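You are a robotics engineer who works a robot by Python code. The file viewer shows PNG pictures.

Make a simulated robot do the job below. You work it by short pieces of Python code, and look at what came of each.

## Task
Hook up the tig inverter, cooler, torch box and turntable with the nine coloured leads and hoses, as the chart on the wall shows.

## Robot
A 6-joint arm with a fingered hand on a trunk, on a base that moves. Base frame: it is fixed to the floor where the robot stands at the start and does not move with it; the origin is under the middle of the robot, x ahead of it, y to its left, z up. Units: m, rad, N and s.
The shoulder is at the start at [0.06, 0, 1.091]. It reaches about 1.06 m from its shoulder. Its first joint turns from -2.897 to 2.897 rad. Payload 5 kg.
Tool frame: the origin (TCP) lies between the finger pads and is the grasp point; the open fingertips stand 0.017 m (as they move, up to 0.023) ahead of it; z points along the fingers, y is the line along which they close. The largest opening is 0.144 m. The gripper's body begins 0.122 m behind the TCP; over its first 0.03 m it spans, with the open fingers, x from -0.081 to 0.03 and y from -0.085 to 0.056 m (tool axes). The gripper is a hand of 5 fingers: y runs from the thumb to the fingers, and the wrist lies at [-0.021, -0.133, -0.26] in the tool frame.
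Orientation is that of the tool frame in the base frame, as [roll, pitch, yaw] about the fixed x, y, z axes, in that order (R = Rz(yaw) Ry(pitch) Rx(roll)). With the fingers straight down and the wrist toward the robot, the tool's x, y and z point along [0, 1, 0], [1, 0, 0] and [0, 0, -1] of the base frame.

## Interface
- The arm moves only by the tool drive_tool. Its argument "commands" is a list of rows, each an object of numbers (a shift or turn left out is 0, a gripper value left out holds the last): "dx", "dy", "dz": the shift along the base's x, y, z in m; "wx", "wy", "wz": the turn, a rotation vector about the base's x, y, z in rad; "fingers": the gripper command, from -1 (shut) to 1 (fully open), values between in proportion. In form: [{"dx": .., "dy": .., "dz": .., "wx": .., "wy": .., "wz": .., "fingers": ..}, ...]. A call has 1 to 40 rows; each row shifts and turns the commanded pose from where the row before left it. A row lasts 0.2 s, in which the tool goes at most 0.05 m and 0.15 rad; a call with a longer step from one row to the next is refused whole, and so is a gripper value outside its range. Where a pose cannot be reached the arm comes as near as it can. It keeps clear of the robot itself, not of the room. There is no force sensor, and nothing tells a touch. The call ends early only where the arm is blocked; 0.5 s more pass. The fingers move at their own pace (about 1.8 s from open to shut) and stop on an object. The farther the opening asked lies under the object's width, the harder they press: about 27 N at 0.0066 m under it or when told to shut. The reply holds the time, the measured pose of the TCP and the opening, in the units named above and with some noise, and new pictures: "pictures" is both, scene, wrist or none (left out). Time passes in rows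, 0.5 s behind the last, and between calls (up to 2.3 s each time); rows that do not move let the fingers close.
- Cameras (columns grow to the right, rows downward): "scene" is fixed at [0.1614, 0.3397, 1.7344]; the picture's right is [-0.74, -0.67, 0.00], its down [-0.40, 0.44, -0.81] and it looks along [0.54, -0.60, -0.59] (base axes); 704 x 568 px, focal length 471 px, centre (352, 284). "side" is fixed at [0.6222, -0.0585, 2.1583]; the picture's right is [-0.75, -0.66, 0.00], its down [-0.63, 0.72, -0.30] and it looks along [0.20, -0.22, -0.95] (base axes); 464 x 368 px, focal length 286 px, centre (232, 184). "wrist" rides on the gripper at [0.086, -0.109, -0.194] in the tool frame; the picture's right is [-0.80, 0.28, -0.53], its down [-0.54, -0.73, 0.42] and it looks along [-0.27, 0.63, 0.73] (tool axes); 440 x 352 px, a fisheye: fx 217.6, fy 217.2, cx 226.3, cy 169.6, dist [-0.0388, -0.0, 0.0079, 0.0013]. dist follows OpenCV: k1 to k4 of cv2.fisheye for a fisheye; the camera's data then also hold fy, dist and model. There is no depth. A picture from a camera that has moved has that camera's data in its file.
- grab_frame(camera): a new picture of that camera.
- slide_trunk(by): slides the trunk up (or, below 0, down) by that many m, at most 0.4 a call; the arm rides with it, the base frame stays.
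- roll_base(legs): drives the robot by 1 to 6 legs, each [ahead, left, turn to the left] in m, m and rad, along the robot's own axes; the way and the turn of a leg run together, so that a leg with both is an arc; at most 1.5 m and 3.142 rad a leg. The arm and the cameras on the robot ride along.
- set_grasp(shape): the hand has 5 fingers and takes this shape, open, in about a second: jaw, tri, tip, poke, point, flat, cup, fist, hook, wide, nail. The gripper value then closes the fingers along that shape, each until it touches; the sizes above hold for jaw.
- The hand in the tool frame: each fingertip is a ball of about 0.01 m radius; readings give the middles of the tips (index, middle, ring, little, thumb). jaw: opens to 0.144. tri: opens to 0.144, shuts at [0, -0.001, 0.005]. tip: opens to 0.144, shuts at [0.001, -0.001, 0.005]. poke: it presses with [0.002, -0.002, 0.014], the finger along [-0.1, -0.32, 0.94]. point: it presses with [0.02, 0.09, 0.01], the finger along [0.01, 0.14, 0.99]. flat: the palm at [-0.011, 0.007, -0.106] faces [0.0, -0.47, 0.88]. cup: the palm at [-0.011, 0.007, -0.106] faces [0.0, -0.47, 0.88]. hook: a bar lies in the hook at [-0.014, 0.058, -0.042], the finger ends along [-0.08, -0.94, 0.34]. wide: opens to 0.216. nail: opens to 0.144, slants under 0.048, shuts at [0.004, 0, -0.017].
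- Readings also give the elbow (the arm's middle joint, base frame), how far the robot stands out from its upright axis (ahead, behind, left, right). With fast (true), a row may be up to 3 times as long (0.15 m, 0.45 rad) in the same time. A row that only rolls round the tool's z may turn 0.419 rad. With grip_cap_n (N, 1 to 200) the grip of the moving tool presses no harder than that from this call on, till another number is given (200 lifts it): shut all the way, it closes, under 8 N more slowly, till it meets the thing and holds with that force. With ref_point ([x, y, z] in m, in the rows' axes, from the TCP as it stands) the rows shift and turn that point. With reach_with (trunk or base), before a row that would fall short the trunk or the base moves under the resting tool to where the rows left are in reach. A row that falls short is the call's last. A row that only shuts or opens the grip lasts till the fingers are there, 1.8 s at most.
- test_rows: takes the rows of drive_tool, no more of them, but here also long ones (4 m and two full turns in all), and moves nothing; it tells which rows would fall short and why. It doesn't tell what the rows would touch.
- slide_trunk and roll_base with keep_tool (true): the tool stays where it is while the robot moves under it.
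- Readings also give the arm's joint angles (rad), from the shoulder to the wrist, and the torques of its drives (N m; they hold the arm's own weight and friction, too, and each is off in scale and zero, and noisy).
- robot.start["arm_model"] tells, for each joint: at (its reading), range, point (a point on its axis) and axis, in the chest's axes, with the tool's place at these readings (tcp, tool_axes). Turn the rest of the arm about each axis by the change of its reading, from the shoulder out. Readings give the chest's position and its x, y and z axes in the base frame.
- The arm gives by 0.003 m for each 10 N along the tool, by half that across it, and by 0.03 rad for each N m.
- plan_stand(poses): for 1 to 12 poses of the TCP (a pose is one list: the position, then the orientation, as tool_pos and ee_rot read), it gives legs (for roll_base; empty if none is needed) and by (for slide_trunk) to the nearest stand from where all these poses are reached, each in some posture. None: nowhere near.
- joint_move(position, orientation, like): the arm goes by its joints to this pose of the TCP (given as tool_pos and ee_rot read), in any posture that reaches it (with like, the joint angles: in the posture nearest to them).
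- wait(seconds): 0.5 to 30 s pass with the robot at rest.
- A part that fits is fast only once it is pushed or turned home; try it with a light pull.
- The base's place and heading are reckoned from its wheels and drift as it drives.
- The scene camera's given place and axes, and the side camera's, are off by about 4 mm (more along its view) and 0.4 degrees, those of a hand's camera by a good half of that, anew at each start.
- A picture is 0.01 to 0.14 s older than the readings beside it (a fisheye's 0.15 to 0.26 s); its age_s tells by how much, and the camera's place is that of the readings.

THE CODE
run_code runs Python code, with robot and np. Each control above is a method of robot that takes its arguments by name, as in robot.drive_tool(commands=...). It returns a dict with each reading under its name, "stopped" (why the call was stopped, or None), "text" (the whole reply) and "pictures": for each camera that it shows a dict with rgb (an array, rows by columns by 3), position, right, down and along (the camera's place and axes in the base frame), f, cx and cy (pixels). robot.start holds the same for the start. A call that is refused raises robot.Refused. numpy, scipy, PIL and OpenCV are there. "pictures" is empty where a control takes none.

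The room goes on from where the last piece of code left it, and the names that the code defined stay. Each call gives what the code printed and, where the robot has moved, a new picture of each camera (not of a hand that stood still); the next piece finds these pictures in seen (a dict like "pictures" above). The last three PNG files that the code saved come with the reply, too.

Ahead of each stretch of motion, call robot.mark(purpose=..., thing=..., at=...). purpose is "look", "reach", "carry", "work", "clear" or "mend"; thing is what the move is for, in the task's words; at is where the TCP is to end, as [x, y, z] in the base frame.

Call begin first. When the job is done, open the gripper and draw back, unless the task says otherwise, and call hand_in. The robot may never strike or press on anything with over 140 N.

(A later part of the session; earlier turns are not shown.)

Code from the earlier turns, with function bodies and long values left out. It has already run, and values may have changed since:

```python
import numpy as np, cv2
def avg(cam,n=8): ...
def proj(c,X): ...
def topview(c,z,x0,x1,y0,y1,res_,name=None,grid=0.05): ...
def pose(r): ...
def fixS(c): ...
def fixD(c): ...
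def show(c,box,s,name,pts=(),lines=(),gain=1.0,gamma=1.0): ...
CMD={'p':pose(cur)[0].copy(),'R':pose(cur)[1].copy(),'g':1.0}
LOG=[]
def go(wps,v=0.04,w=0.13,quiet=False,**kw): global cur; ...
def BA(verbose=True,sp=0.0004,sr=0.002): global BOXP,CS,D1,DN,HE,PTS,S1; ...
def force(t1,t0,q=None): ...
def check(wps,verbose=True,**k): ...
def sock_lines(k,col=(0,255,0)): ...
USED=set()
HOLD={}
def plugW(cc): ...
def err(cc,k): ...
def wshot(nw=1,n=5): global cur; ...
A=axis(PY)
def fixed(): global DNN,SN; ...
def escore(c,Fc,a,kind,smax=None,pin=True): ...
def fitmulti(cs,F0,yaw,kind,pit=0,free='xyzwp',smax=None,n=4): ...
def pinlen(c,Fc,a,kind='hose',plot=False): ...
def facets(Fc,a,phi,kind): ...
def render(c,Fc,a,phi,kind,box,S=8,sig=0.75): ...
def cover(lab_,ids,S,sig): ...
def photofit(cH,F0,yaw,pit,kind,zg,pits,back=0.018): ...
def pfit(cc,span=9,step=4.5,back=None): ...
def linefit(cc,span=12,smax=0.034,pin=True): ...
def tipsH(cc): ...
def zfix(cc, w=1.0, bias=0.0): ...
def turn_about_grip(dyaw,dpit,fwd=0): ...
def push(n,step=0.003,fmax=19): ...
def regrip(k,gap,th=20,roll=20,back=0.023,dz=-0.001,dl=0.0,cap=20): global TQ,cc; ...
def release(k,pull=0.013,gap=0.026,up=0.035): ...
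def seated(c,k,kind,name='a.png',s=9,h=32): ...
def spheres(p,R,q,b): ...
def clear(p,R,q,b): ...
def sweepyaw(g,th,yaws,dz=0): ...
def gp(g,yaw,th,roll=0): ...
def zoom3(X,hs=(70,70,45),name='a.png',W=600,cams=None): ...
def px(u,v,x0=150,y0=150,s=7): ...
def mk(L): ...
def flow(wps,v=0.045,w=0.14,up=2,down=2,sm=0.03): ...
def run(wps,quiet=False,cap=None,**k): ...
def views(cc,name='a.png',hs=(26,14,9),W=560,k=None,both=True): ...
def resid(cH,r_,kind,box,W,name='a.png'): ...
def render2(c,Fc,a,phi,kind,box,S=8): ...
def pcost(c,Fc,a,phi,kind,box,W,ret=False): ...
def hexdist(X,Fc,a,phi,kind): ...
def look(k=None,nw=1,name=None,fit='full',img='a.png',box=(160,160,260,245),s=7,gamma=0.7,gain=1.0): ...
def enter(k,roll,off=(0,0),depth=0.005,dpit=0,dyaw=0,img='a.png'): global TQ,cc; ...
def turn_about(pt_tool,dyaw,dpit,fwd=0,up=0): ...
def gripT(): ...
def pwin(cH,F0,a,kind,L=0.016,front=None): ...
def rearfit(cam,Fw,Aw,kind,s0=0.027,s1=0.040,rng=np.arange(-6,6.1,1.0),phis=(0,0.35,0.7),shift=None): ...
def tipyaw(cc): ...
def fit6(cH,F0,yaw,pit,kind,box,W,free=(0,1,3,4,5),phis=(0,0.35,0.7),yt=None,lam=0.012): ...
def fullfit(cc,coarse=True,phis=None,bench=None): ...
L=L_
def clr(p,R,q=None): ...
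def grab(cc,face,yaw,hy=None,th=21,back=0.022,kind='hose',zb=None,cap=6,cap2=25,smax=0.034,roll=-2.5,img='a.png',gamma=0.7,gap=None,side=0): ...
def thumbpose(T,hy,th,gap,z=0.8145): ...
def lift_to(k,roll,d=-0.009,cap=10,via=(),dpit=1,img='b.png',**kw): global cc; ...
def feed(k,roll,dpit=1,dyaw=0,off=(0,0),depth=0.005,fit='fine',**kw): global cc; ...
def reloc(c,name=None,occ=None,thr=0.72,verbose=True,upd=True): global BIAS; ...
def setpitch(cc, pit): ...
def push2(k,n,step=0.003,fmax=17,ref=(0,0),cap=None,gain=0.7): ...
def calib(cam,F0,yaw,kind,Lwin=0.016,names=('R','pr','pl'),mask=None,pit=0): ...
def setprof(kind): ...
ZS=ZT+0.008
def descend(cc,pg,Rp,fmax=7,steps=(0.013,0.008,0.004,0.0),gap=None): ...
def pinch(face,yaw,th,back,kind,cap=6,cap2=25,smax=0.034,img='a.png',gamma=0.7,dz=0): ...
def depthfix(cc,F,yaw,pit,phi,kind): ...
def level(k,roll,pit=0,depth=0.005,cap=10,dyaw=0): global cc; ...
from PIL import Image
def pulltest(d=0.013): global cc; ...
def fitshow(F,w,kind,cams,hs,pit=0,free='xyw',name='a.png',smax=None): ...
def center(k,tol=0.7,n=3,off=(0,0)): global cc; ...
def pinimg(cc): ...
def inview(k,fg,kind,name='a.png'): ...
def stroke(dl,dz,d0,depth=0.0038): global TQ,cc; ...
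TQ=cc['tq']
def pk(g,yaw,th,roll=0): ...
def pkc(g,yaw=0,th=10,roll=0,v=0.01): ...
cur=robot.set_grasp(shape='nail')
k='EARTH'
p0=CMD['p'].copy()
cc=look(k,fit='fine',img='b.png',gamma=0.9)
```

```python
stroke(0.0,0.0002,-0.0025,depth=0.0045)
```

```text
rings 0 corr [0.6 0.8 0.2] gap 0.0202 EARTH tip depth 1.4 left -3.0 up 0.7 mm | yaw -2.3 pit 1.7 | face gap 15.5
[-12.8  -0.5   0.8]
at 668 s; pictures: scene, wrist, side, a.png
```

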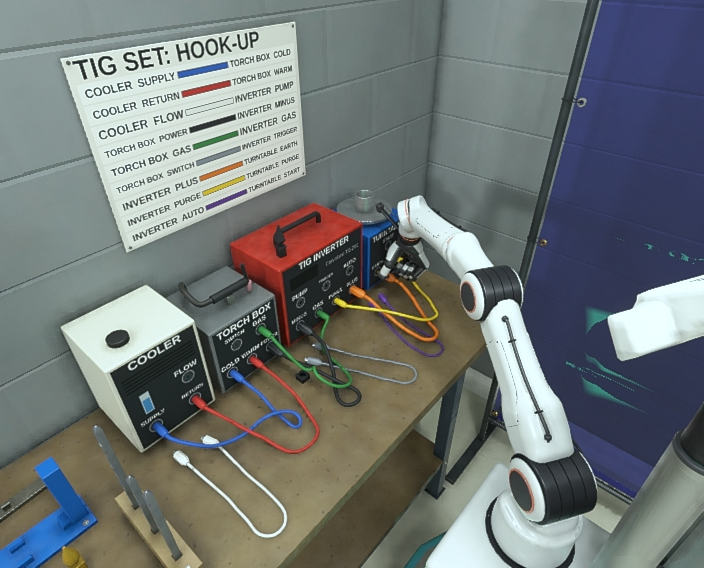

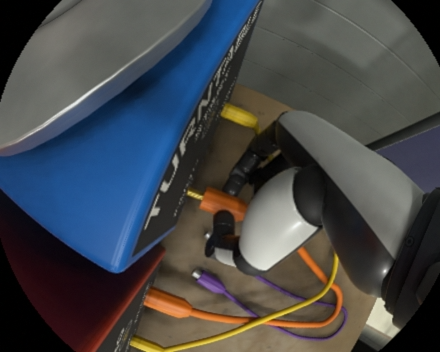

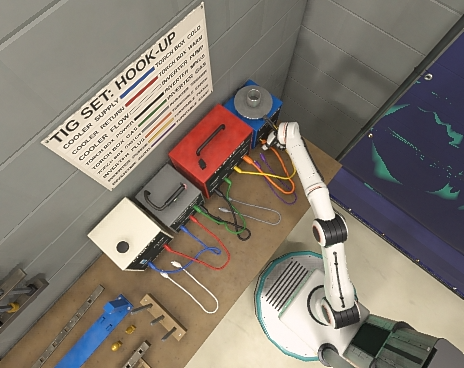

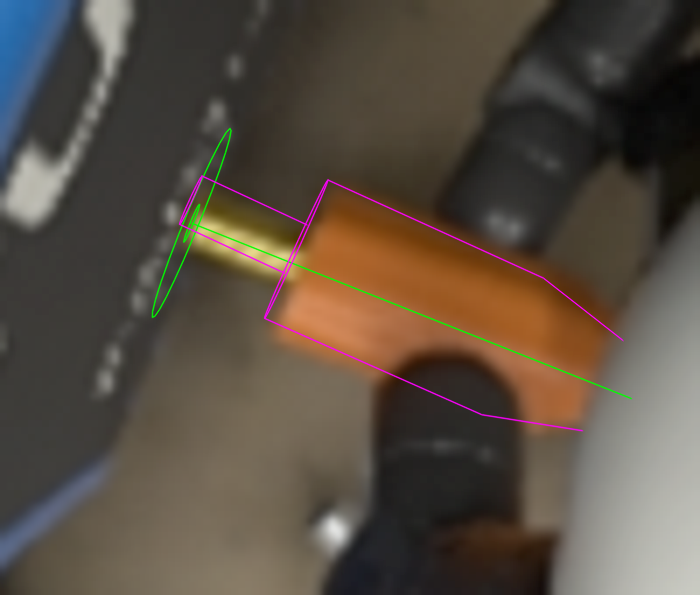

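```python
SN=fixS(avg('scene',16)[0]); DNN=fixD(avg('side',12)[0])
Hs=dict(HOLD); fullfit(cc); err(cc,k)
ims=[]
for ov in (1,0):
    r=[]
    for cam,h in ((SN,8),(DNN,7)):
        u=proj(cam,PTS[k]-A*0.012); ln=[]
        if ov:
            ln=sock_lines(k)+[([PTS[k]+[0,0,dz],PTS[k]+[0,0,dz]-A*0.017],c) for dz,c in ((0.004,(255,0,0)),(-0.004,(0,128,255)))]
        r.append(show(cam,(u[0]-h,u[1]-h,u[0]+h,u[1]+h),560/(2*h)+0.1,None,lines=ln,gamma=0.7)[:560,:560])
    ims.append(np.hstack(r))
Image.fromarray(np.vstack(ims)).save('a.png'); views(cc,'b.png',k=k,hs=(30,16,10),both=False)
```

```text
fit 4.33 F [23.3 -1.4 19.4] yaw 1.8 (tips 3.4) pit 2.2 phi 35 contact [8.2 8.2] back 26.6 sink -0.3
EARTH tip depth -0.1 left -0.9 up -0.4 mm | yaw 0.9 pit -0.3 | face gap 17.0
at 668 s; pictures: a.png, b.png
```

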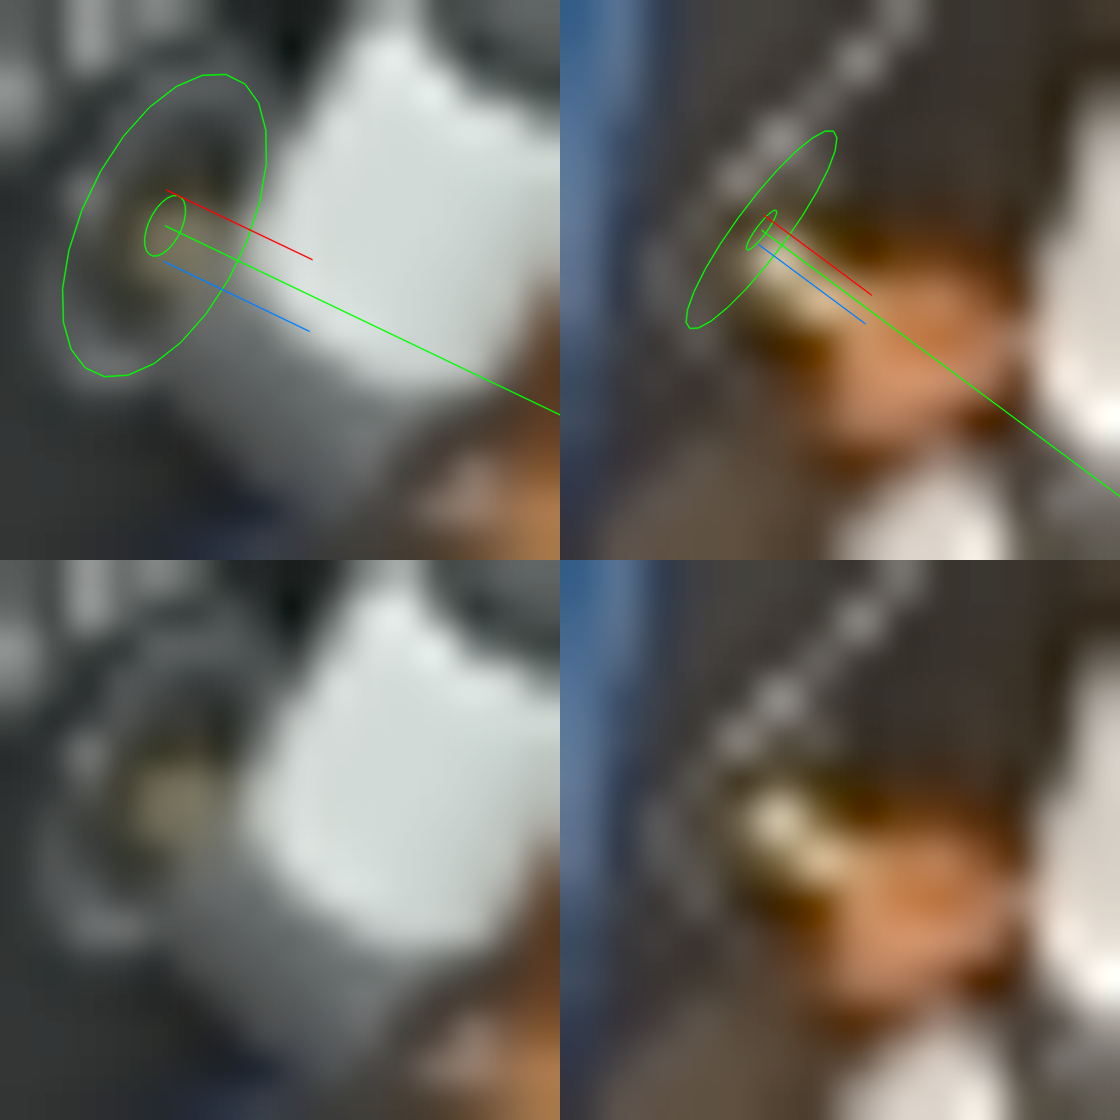

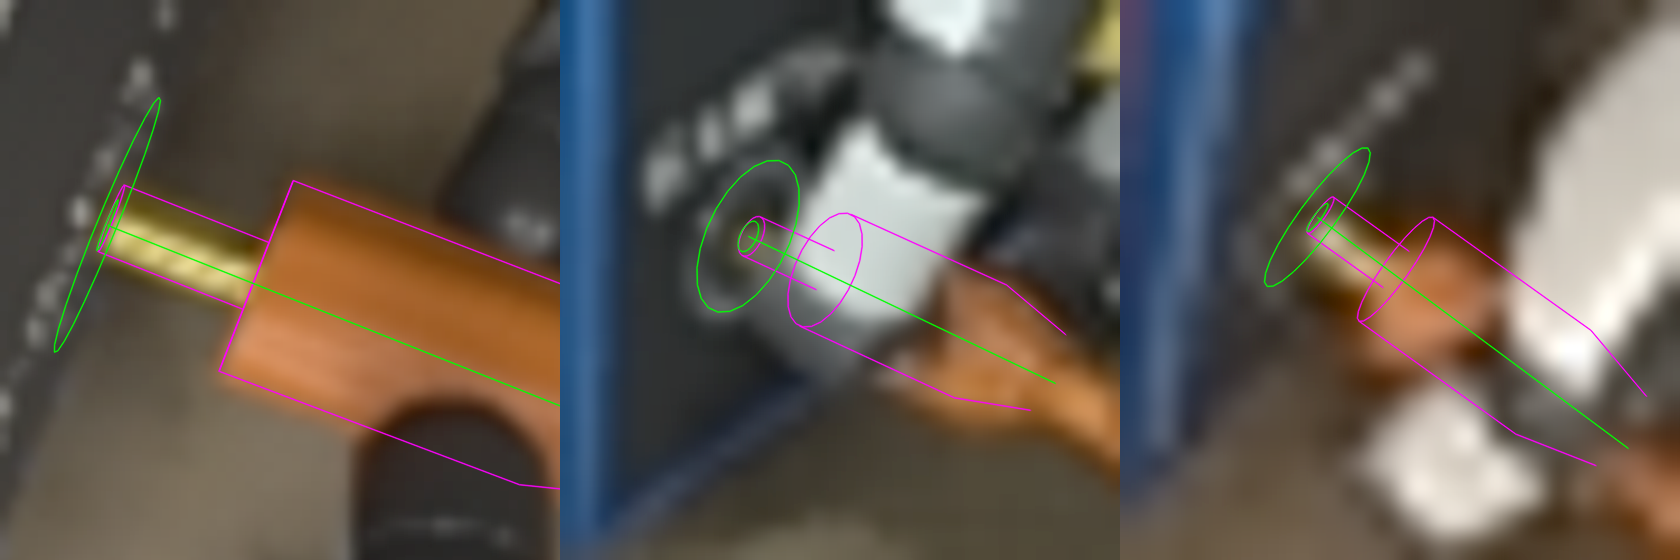

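```python
HOLD.update(Hs); p0=CMD['p'].copy()
go([(p0-A*0.012+[0,0,0.002],None,None,0.005),(p0-A*0.007+[0,0,0.002]-L*0.0002,None,None,0.0025)],quiet=True)
cc=look(k,fit=None,img='b.png',gamma=0.9); print(np.round((pose(cur)[0]-CMD['p'])*1e3,1))
e=err(cc,k)
if abs(e[1])<1.3 and 1.0<e[2]<3.2: stroke(0,0,e[0]*1e-3,depth=0.004)
```

```text
rings 0 corr [0.6 0.8 0.2] gap 0.0202 EARTH tip depth -2.5 left -1.0 up 2.5 mm | yaw -1.9 pit 1.7 | face gap 19.4
[0.7 2.6 0.2]
EARTH tip depth -2.5 left -1.0 up 2.5 mm | yaw -1.9 pit 1.7 | face gap 19.4
rings 0 corr [0.6 0.8 0.2] gap 0.0203 EARTH tip depth 0.9 left -3.5 up 3.7 mm | yaw -2.1 pit 1.7 | face gap 15.9
[-10.4  -0.3   0.2]
at 672 s; pictures: scene, wrist, side, b.png, a.png
```

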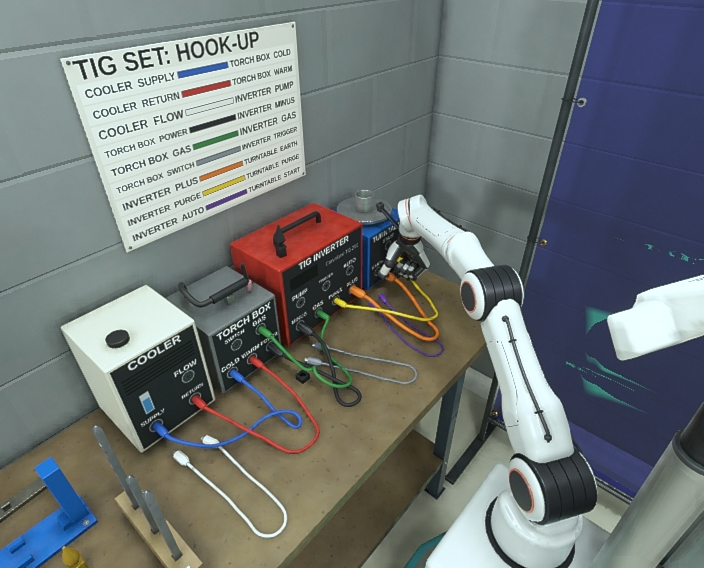

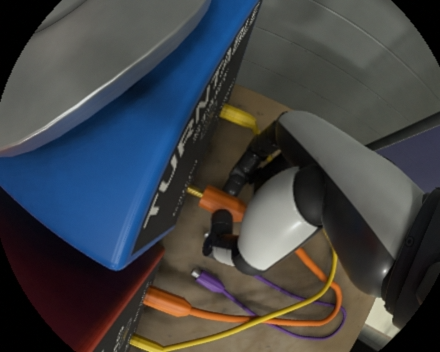

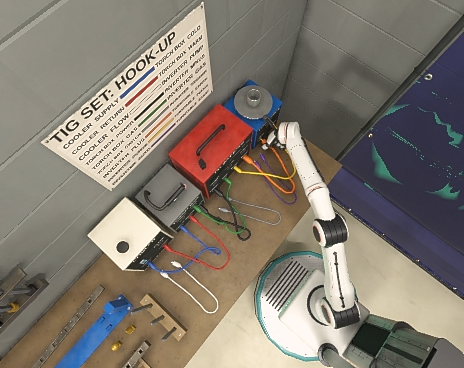

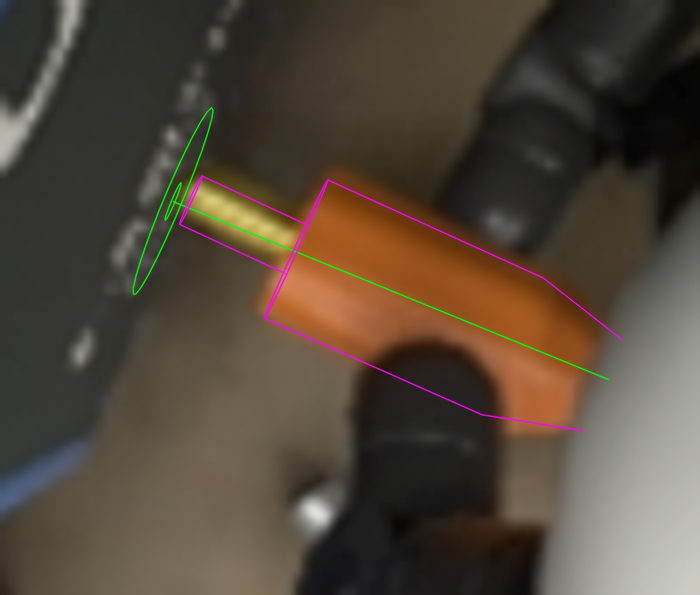

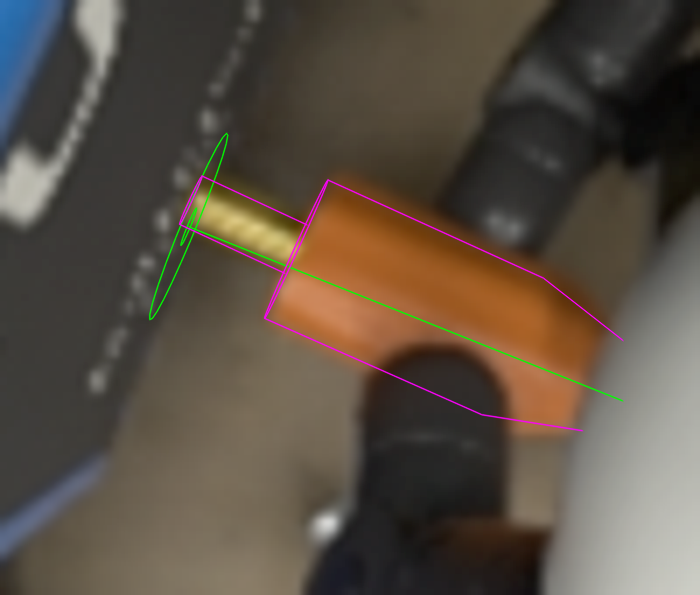

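```python
p0=CMD['p'].copy()
go([(p0-A*0.012+L*0.002,None,None,0.005),(p0-A*0.0065+L*0.0028,None,None,0.0025)],quiet=True)
cc=look(k,fit='fine',img='b.png',gamma=0.9); print(np.round((pose(cur)[0]-CMD['p'])*1e3,1))
def pinview(k,name='a.png'):
    global SN,DNN
    SN=fixS(avg('scene',12)[0]); DNN=fixD(avg('side',8)[0]); ims=[]; Fw,Aw=plugW(cc)
    for ov in (1,0):
        r=[]
        for cam,h in ((cc,16),(SN,8),(DNN,7)):
            u=proj(cam,PTS[k]-A*0.012); ln=[]
            if ov: ln=[([PTS[k]+d,PTS[k]+d-A*0.022],c) for d,c in (((L*0.004 if cam is cc else np.array([0,0,0.004])),(255,0,0)),(-(L*0.004 if cam is cc else np.array([0,0,0.004])),(0,128,255)))]+sock_lines(k)
            r.append(show(cam,(u[0]-h,u[1]-h,u[0]+h,u[1]+h),500/(2*h)+0.1,None,lines=ln,gamma=0.7)[:500,:500])
        ims.append(np.hstack(r))
    Image.fromarray(np.vstack(ims)).save(name)
pinview(k)
```

```text
rings 1 corr [0.5 1.  0.1] gap 0.0199 fit 4.61 F [25.4 -3.  20.5] yaw -0.6 (tips 0.9) pit 6.3 phi 37 contact [8.7 8.7] back 27.7 sink -0.2
EARTH tip depth -1.5 left 0.1 up 1.4 mm | yaw -2.6 pit 2.2 | face gap 18.4
[ 1.6  1.  -1.3]
at 674 s; pictures: scene, wrist, side, b.png, a.png
```

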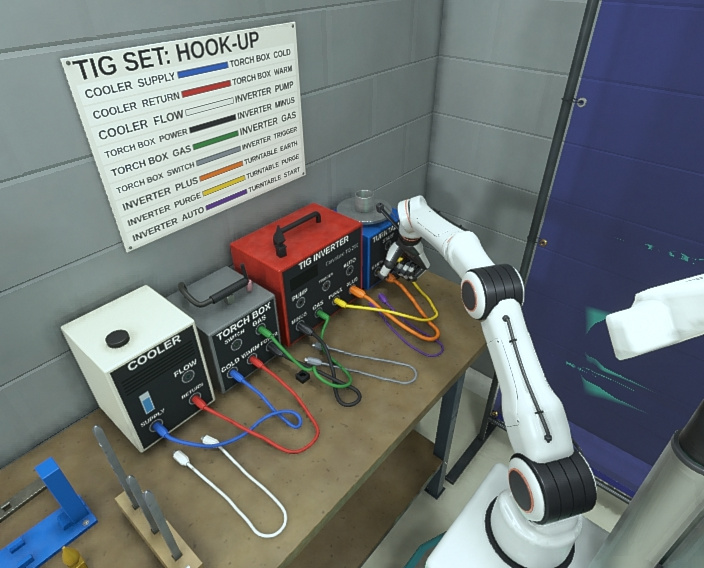

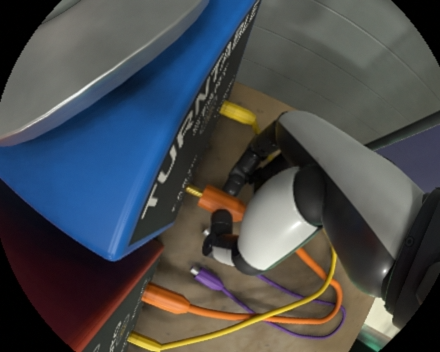

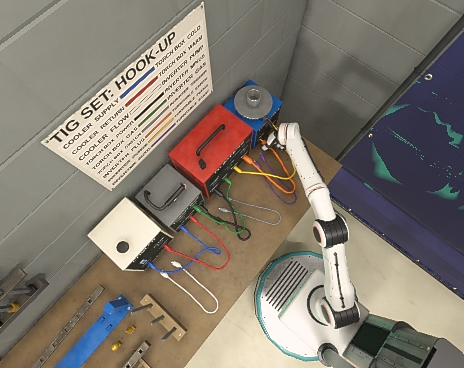

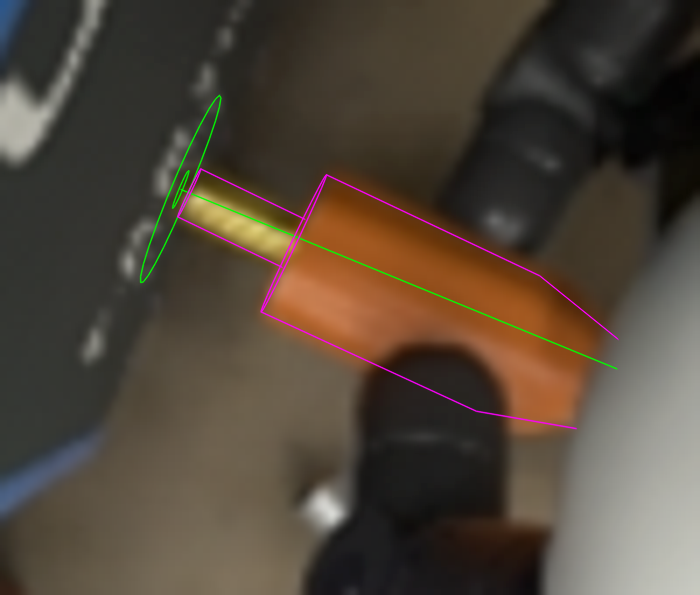

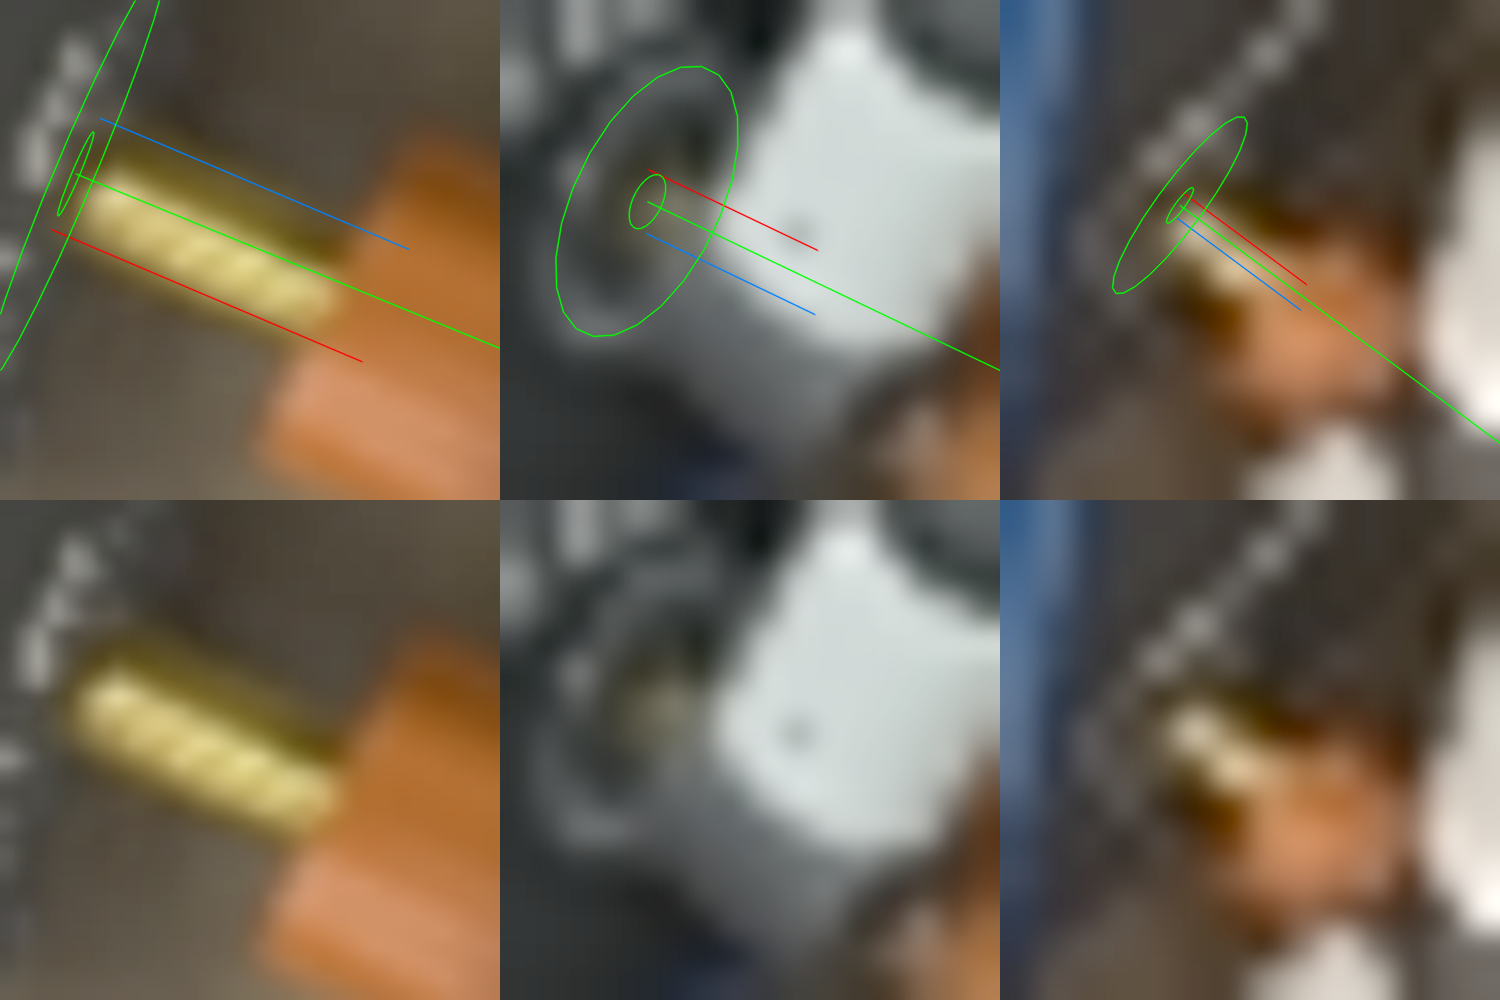

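```python
stroke(0.0004,0.0,-0.0015,depth=0.0045)
```

```text
rings 0 corr [0.6 0.8 0.2] gap 0.0199 EARTH tip depth 4.6 left -0.3 up 1.4 mm | yaw -2.8 pit 2.2 | face gap 12.3
[-2.4 -0.7  0.7]
at 675 s; pictures: scene, wrist, side, a.png
```

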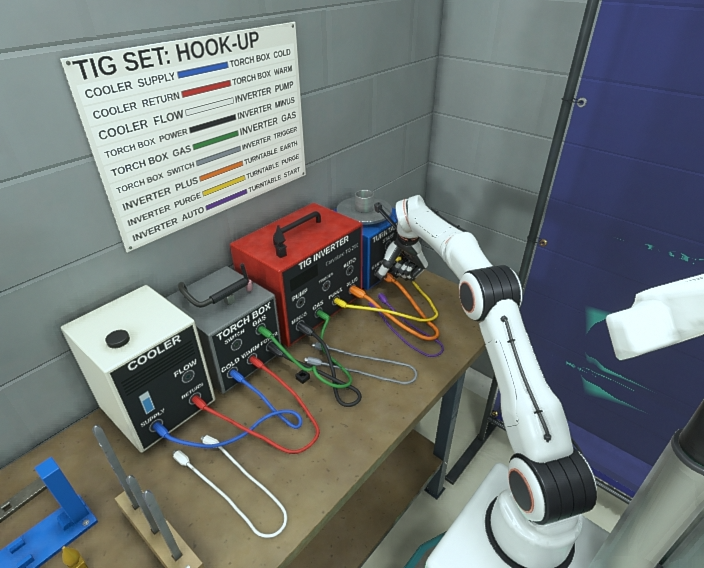

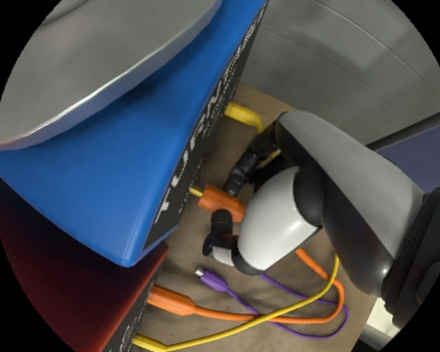

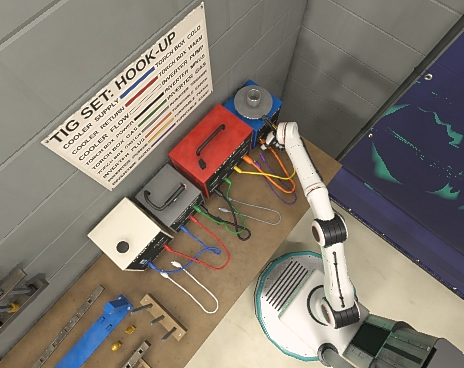

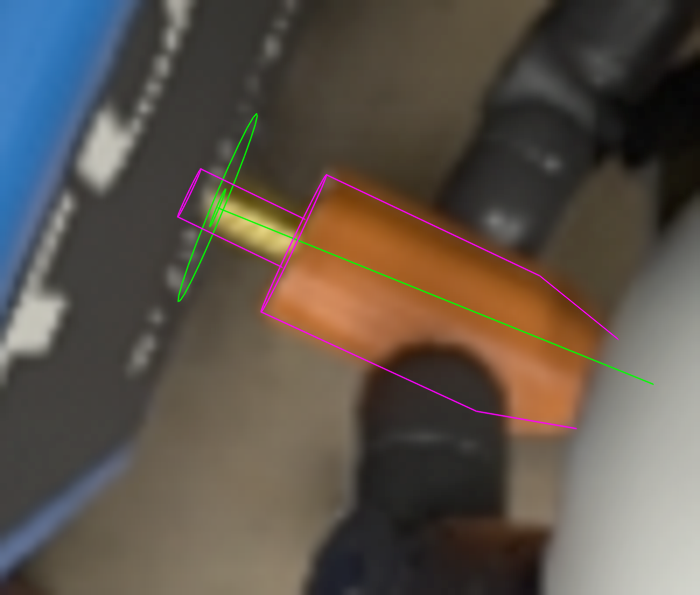

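```python
print(check([(CMD['p']+A*0.02,None,None)]))
push2(k,7,step=0.003,cap=27,fmax=18,ref=(0.0003,0.0012))
cc=look(k,fit=None,img=None); print(force(cc['tq'],TQ)); inview(k,0.0,'power')
```

```text
rows 1 ikerr 0.0000 jump 0.14 marg 0.73 qend [ 0.56  0.92  0.76 -0.44  1.36  0.8 ] clear {'knuckle-tt': 20, 'thumb-tt': 20, 'knuckle-plate': 28}
True
[-3.8 -0.8  0.3] off [ 1.3 -1.3] face gap 10.0 gap 0.0201
[-0.9 -1.5 -1.2] off [ 0.8 -1.3] face gap 6.6 gap 0.0201
[-3.5 -0.6 -1.1] off [0.4 0.8] face gap 2.8 gap 0.0201
[-7.3 -0.8 -0.2] off [-0.9  0.6] face gap 3.7 gap 0.0201
[-13.   -2.1  -0.1] off [-0.4 -1.3] face gap 1.6 gap 0.0202
[-11.3  -2.3  -0.7] off [-0.2  0.3] face gap -1.3 gap 0.0202
[-14.3  -4.3  -0.7] off [-1.4  0.1] face gap -3.6 gap 0.0202
rings 0 corr [0.6 0.8 0.2] gap 0.0202 EARTH tip depth 20.1 left -1.6 up 2.7 mm | yaw -3.2 pit 2.2 | face gap -3.2
[-12.6  -4.5  -1.8]
[[-0.0252, -0.0169, -0.0073], [-0.0259, 0.0154, 0.01]] [-3.9 -0.  -1.8]
at 680 s; pictures: scene, wrist, side, a.png
```

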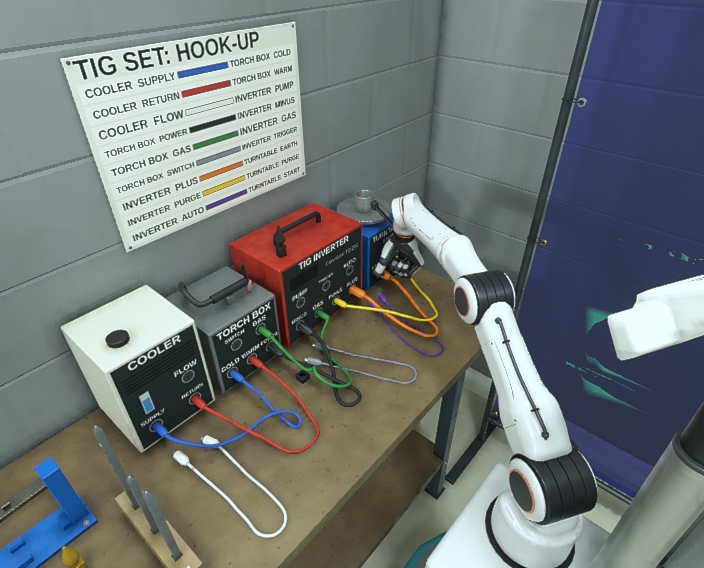

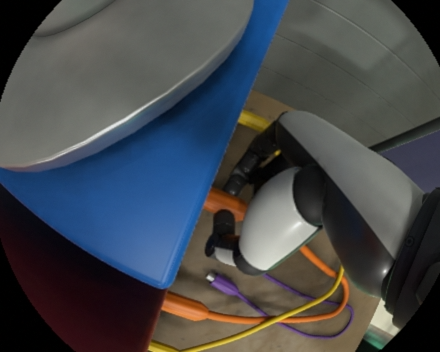

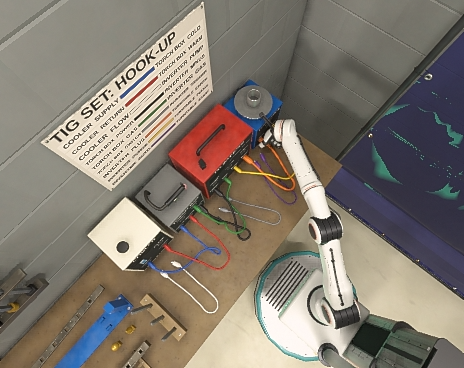

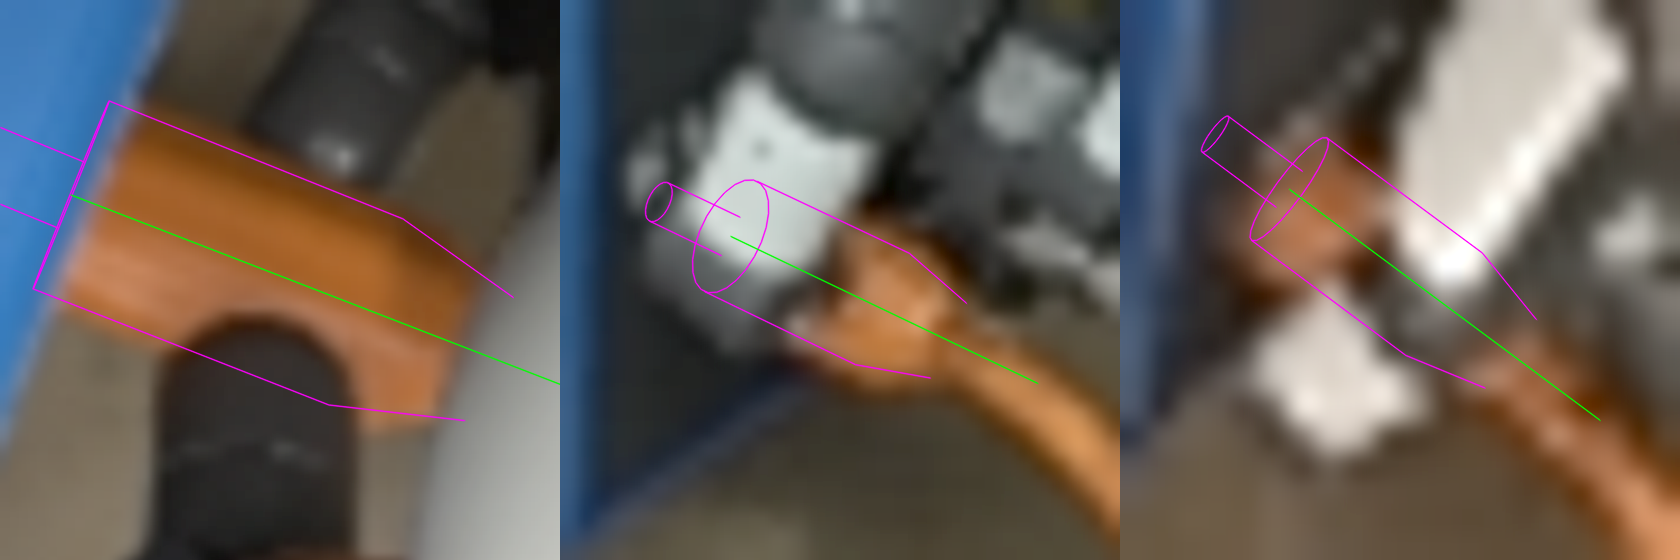

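```python
push2(k,1,step=0.0025,fmax=18,ref=(0.0003,0.0012))
pulltest(0.012)
topview(SN,ZS,0.5,0.98,-0.85,0.2,0.0007,'a.png'); topview(DNN,ZS,0.5,0.98,-0.85,0.2,0.0007,'c.png');
```

```text
[-18.5  -1.4  -0.1] off [ 0.8 -0.5] face gap -4.4 gap 0.0202
pull [ 7.  -7.1 -3.7] moved -1.9
rings 0 corr [0.6 0.8 0.2] gap 0.0201 EARTH tip depth 18.3 left -0.2 up 3.1 mm | yaw -2.5 pit 2.0 | face gap -1.4
at 682 s; pictures: scene, wrist, side, b.png, a.png, c.png
```

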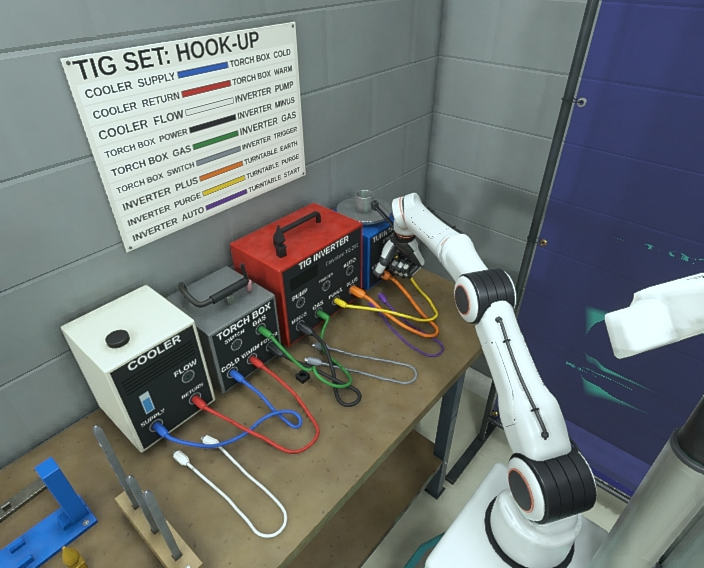

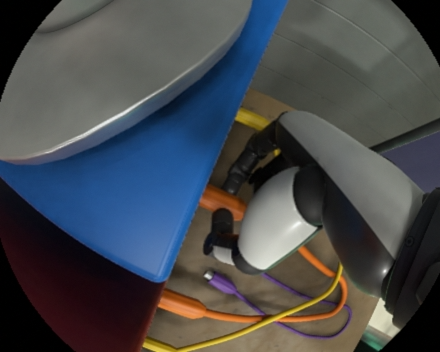

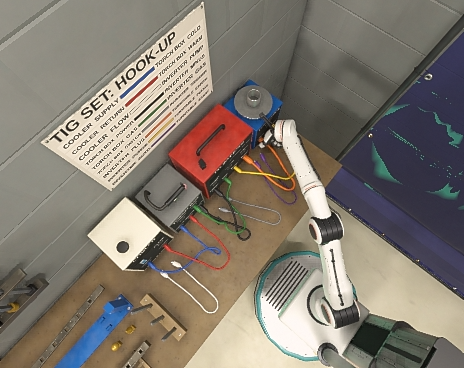

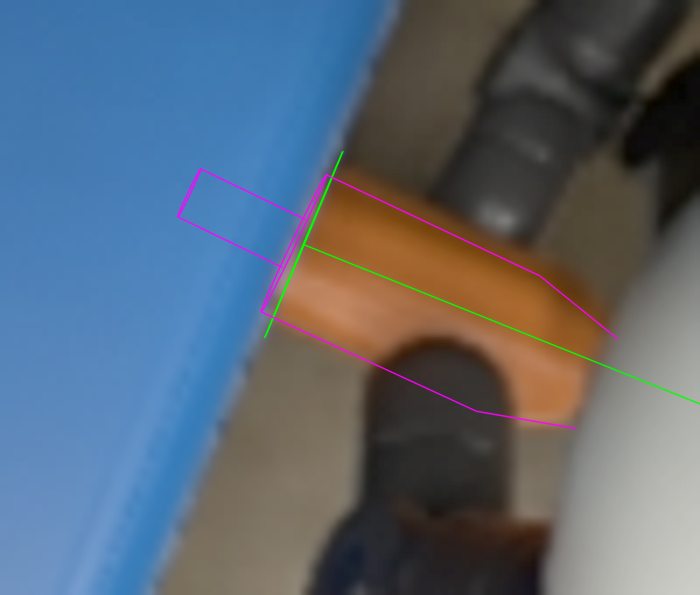

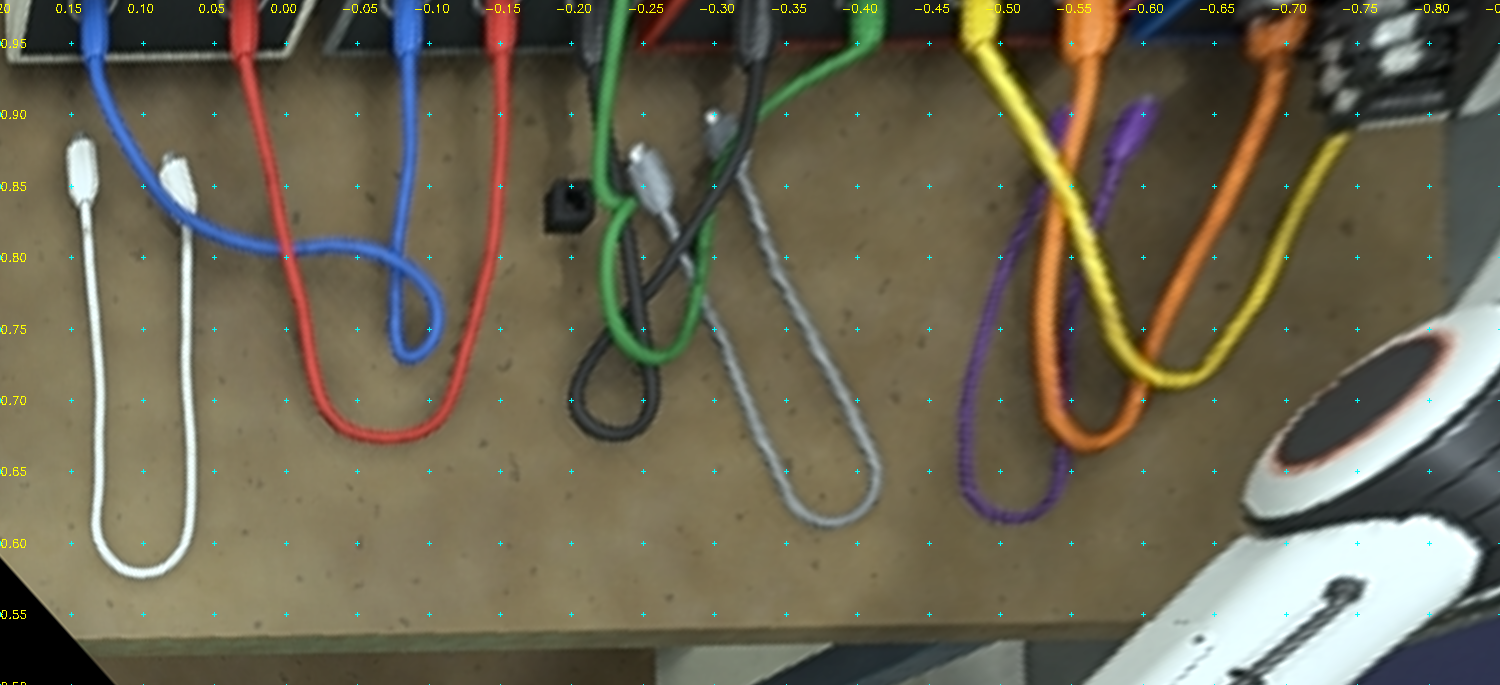

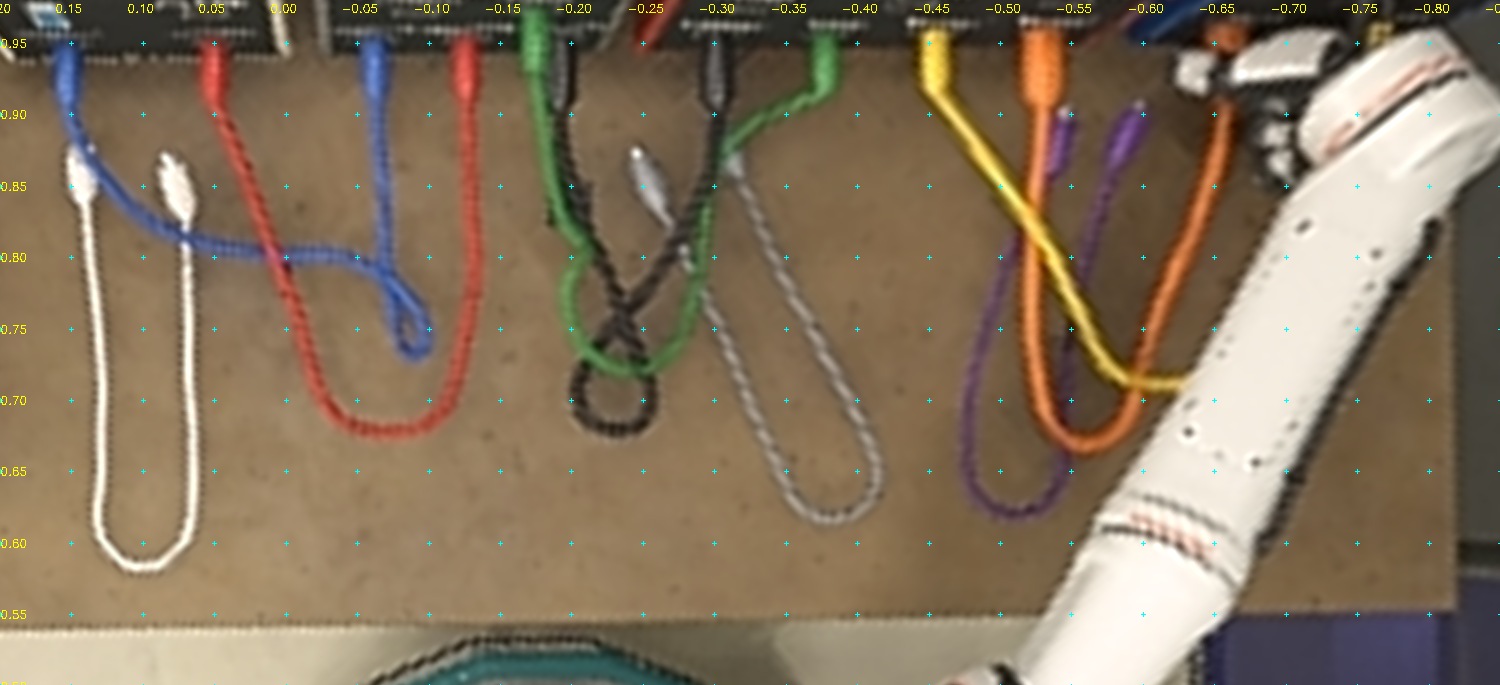

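```python
import inspect
pt=CMD['p']-CMD['R'][:,2]*0.04-A*0.008
robot.mark(purpose='clear',thing='orange plug in EARTH',at=pt.tolist())
go([(CMD['p']+A*0.004,None,0.034)],quiet=True)
go([(pt,None,None,0.02)]); USED.add('EARTH')
fixed()
topview(DNN,0.812,0.52,1.0,-0.84,0.25,0.0007,'a.png')
show(SN,(0,0,704,568),2,'b.png')
c=wshot(); show(c,(0,0,440,352),3,'c.png',gamma=0.8);
```

```text
t683.6 tcp [ 0.9001 -0.6411  0.8844] err mm [-0.6  4.2  0. ] rot [ 0.3  0.1 -0.3] gap 0.0355 q [ 0.6   0.83  0.83 -0.44  1.39  0.74]
at 684 s; pictures: scene, wrist, side, a.png, b.png, c.png
```

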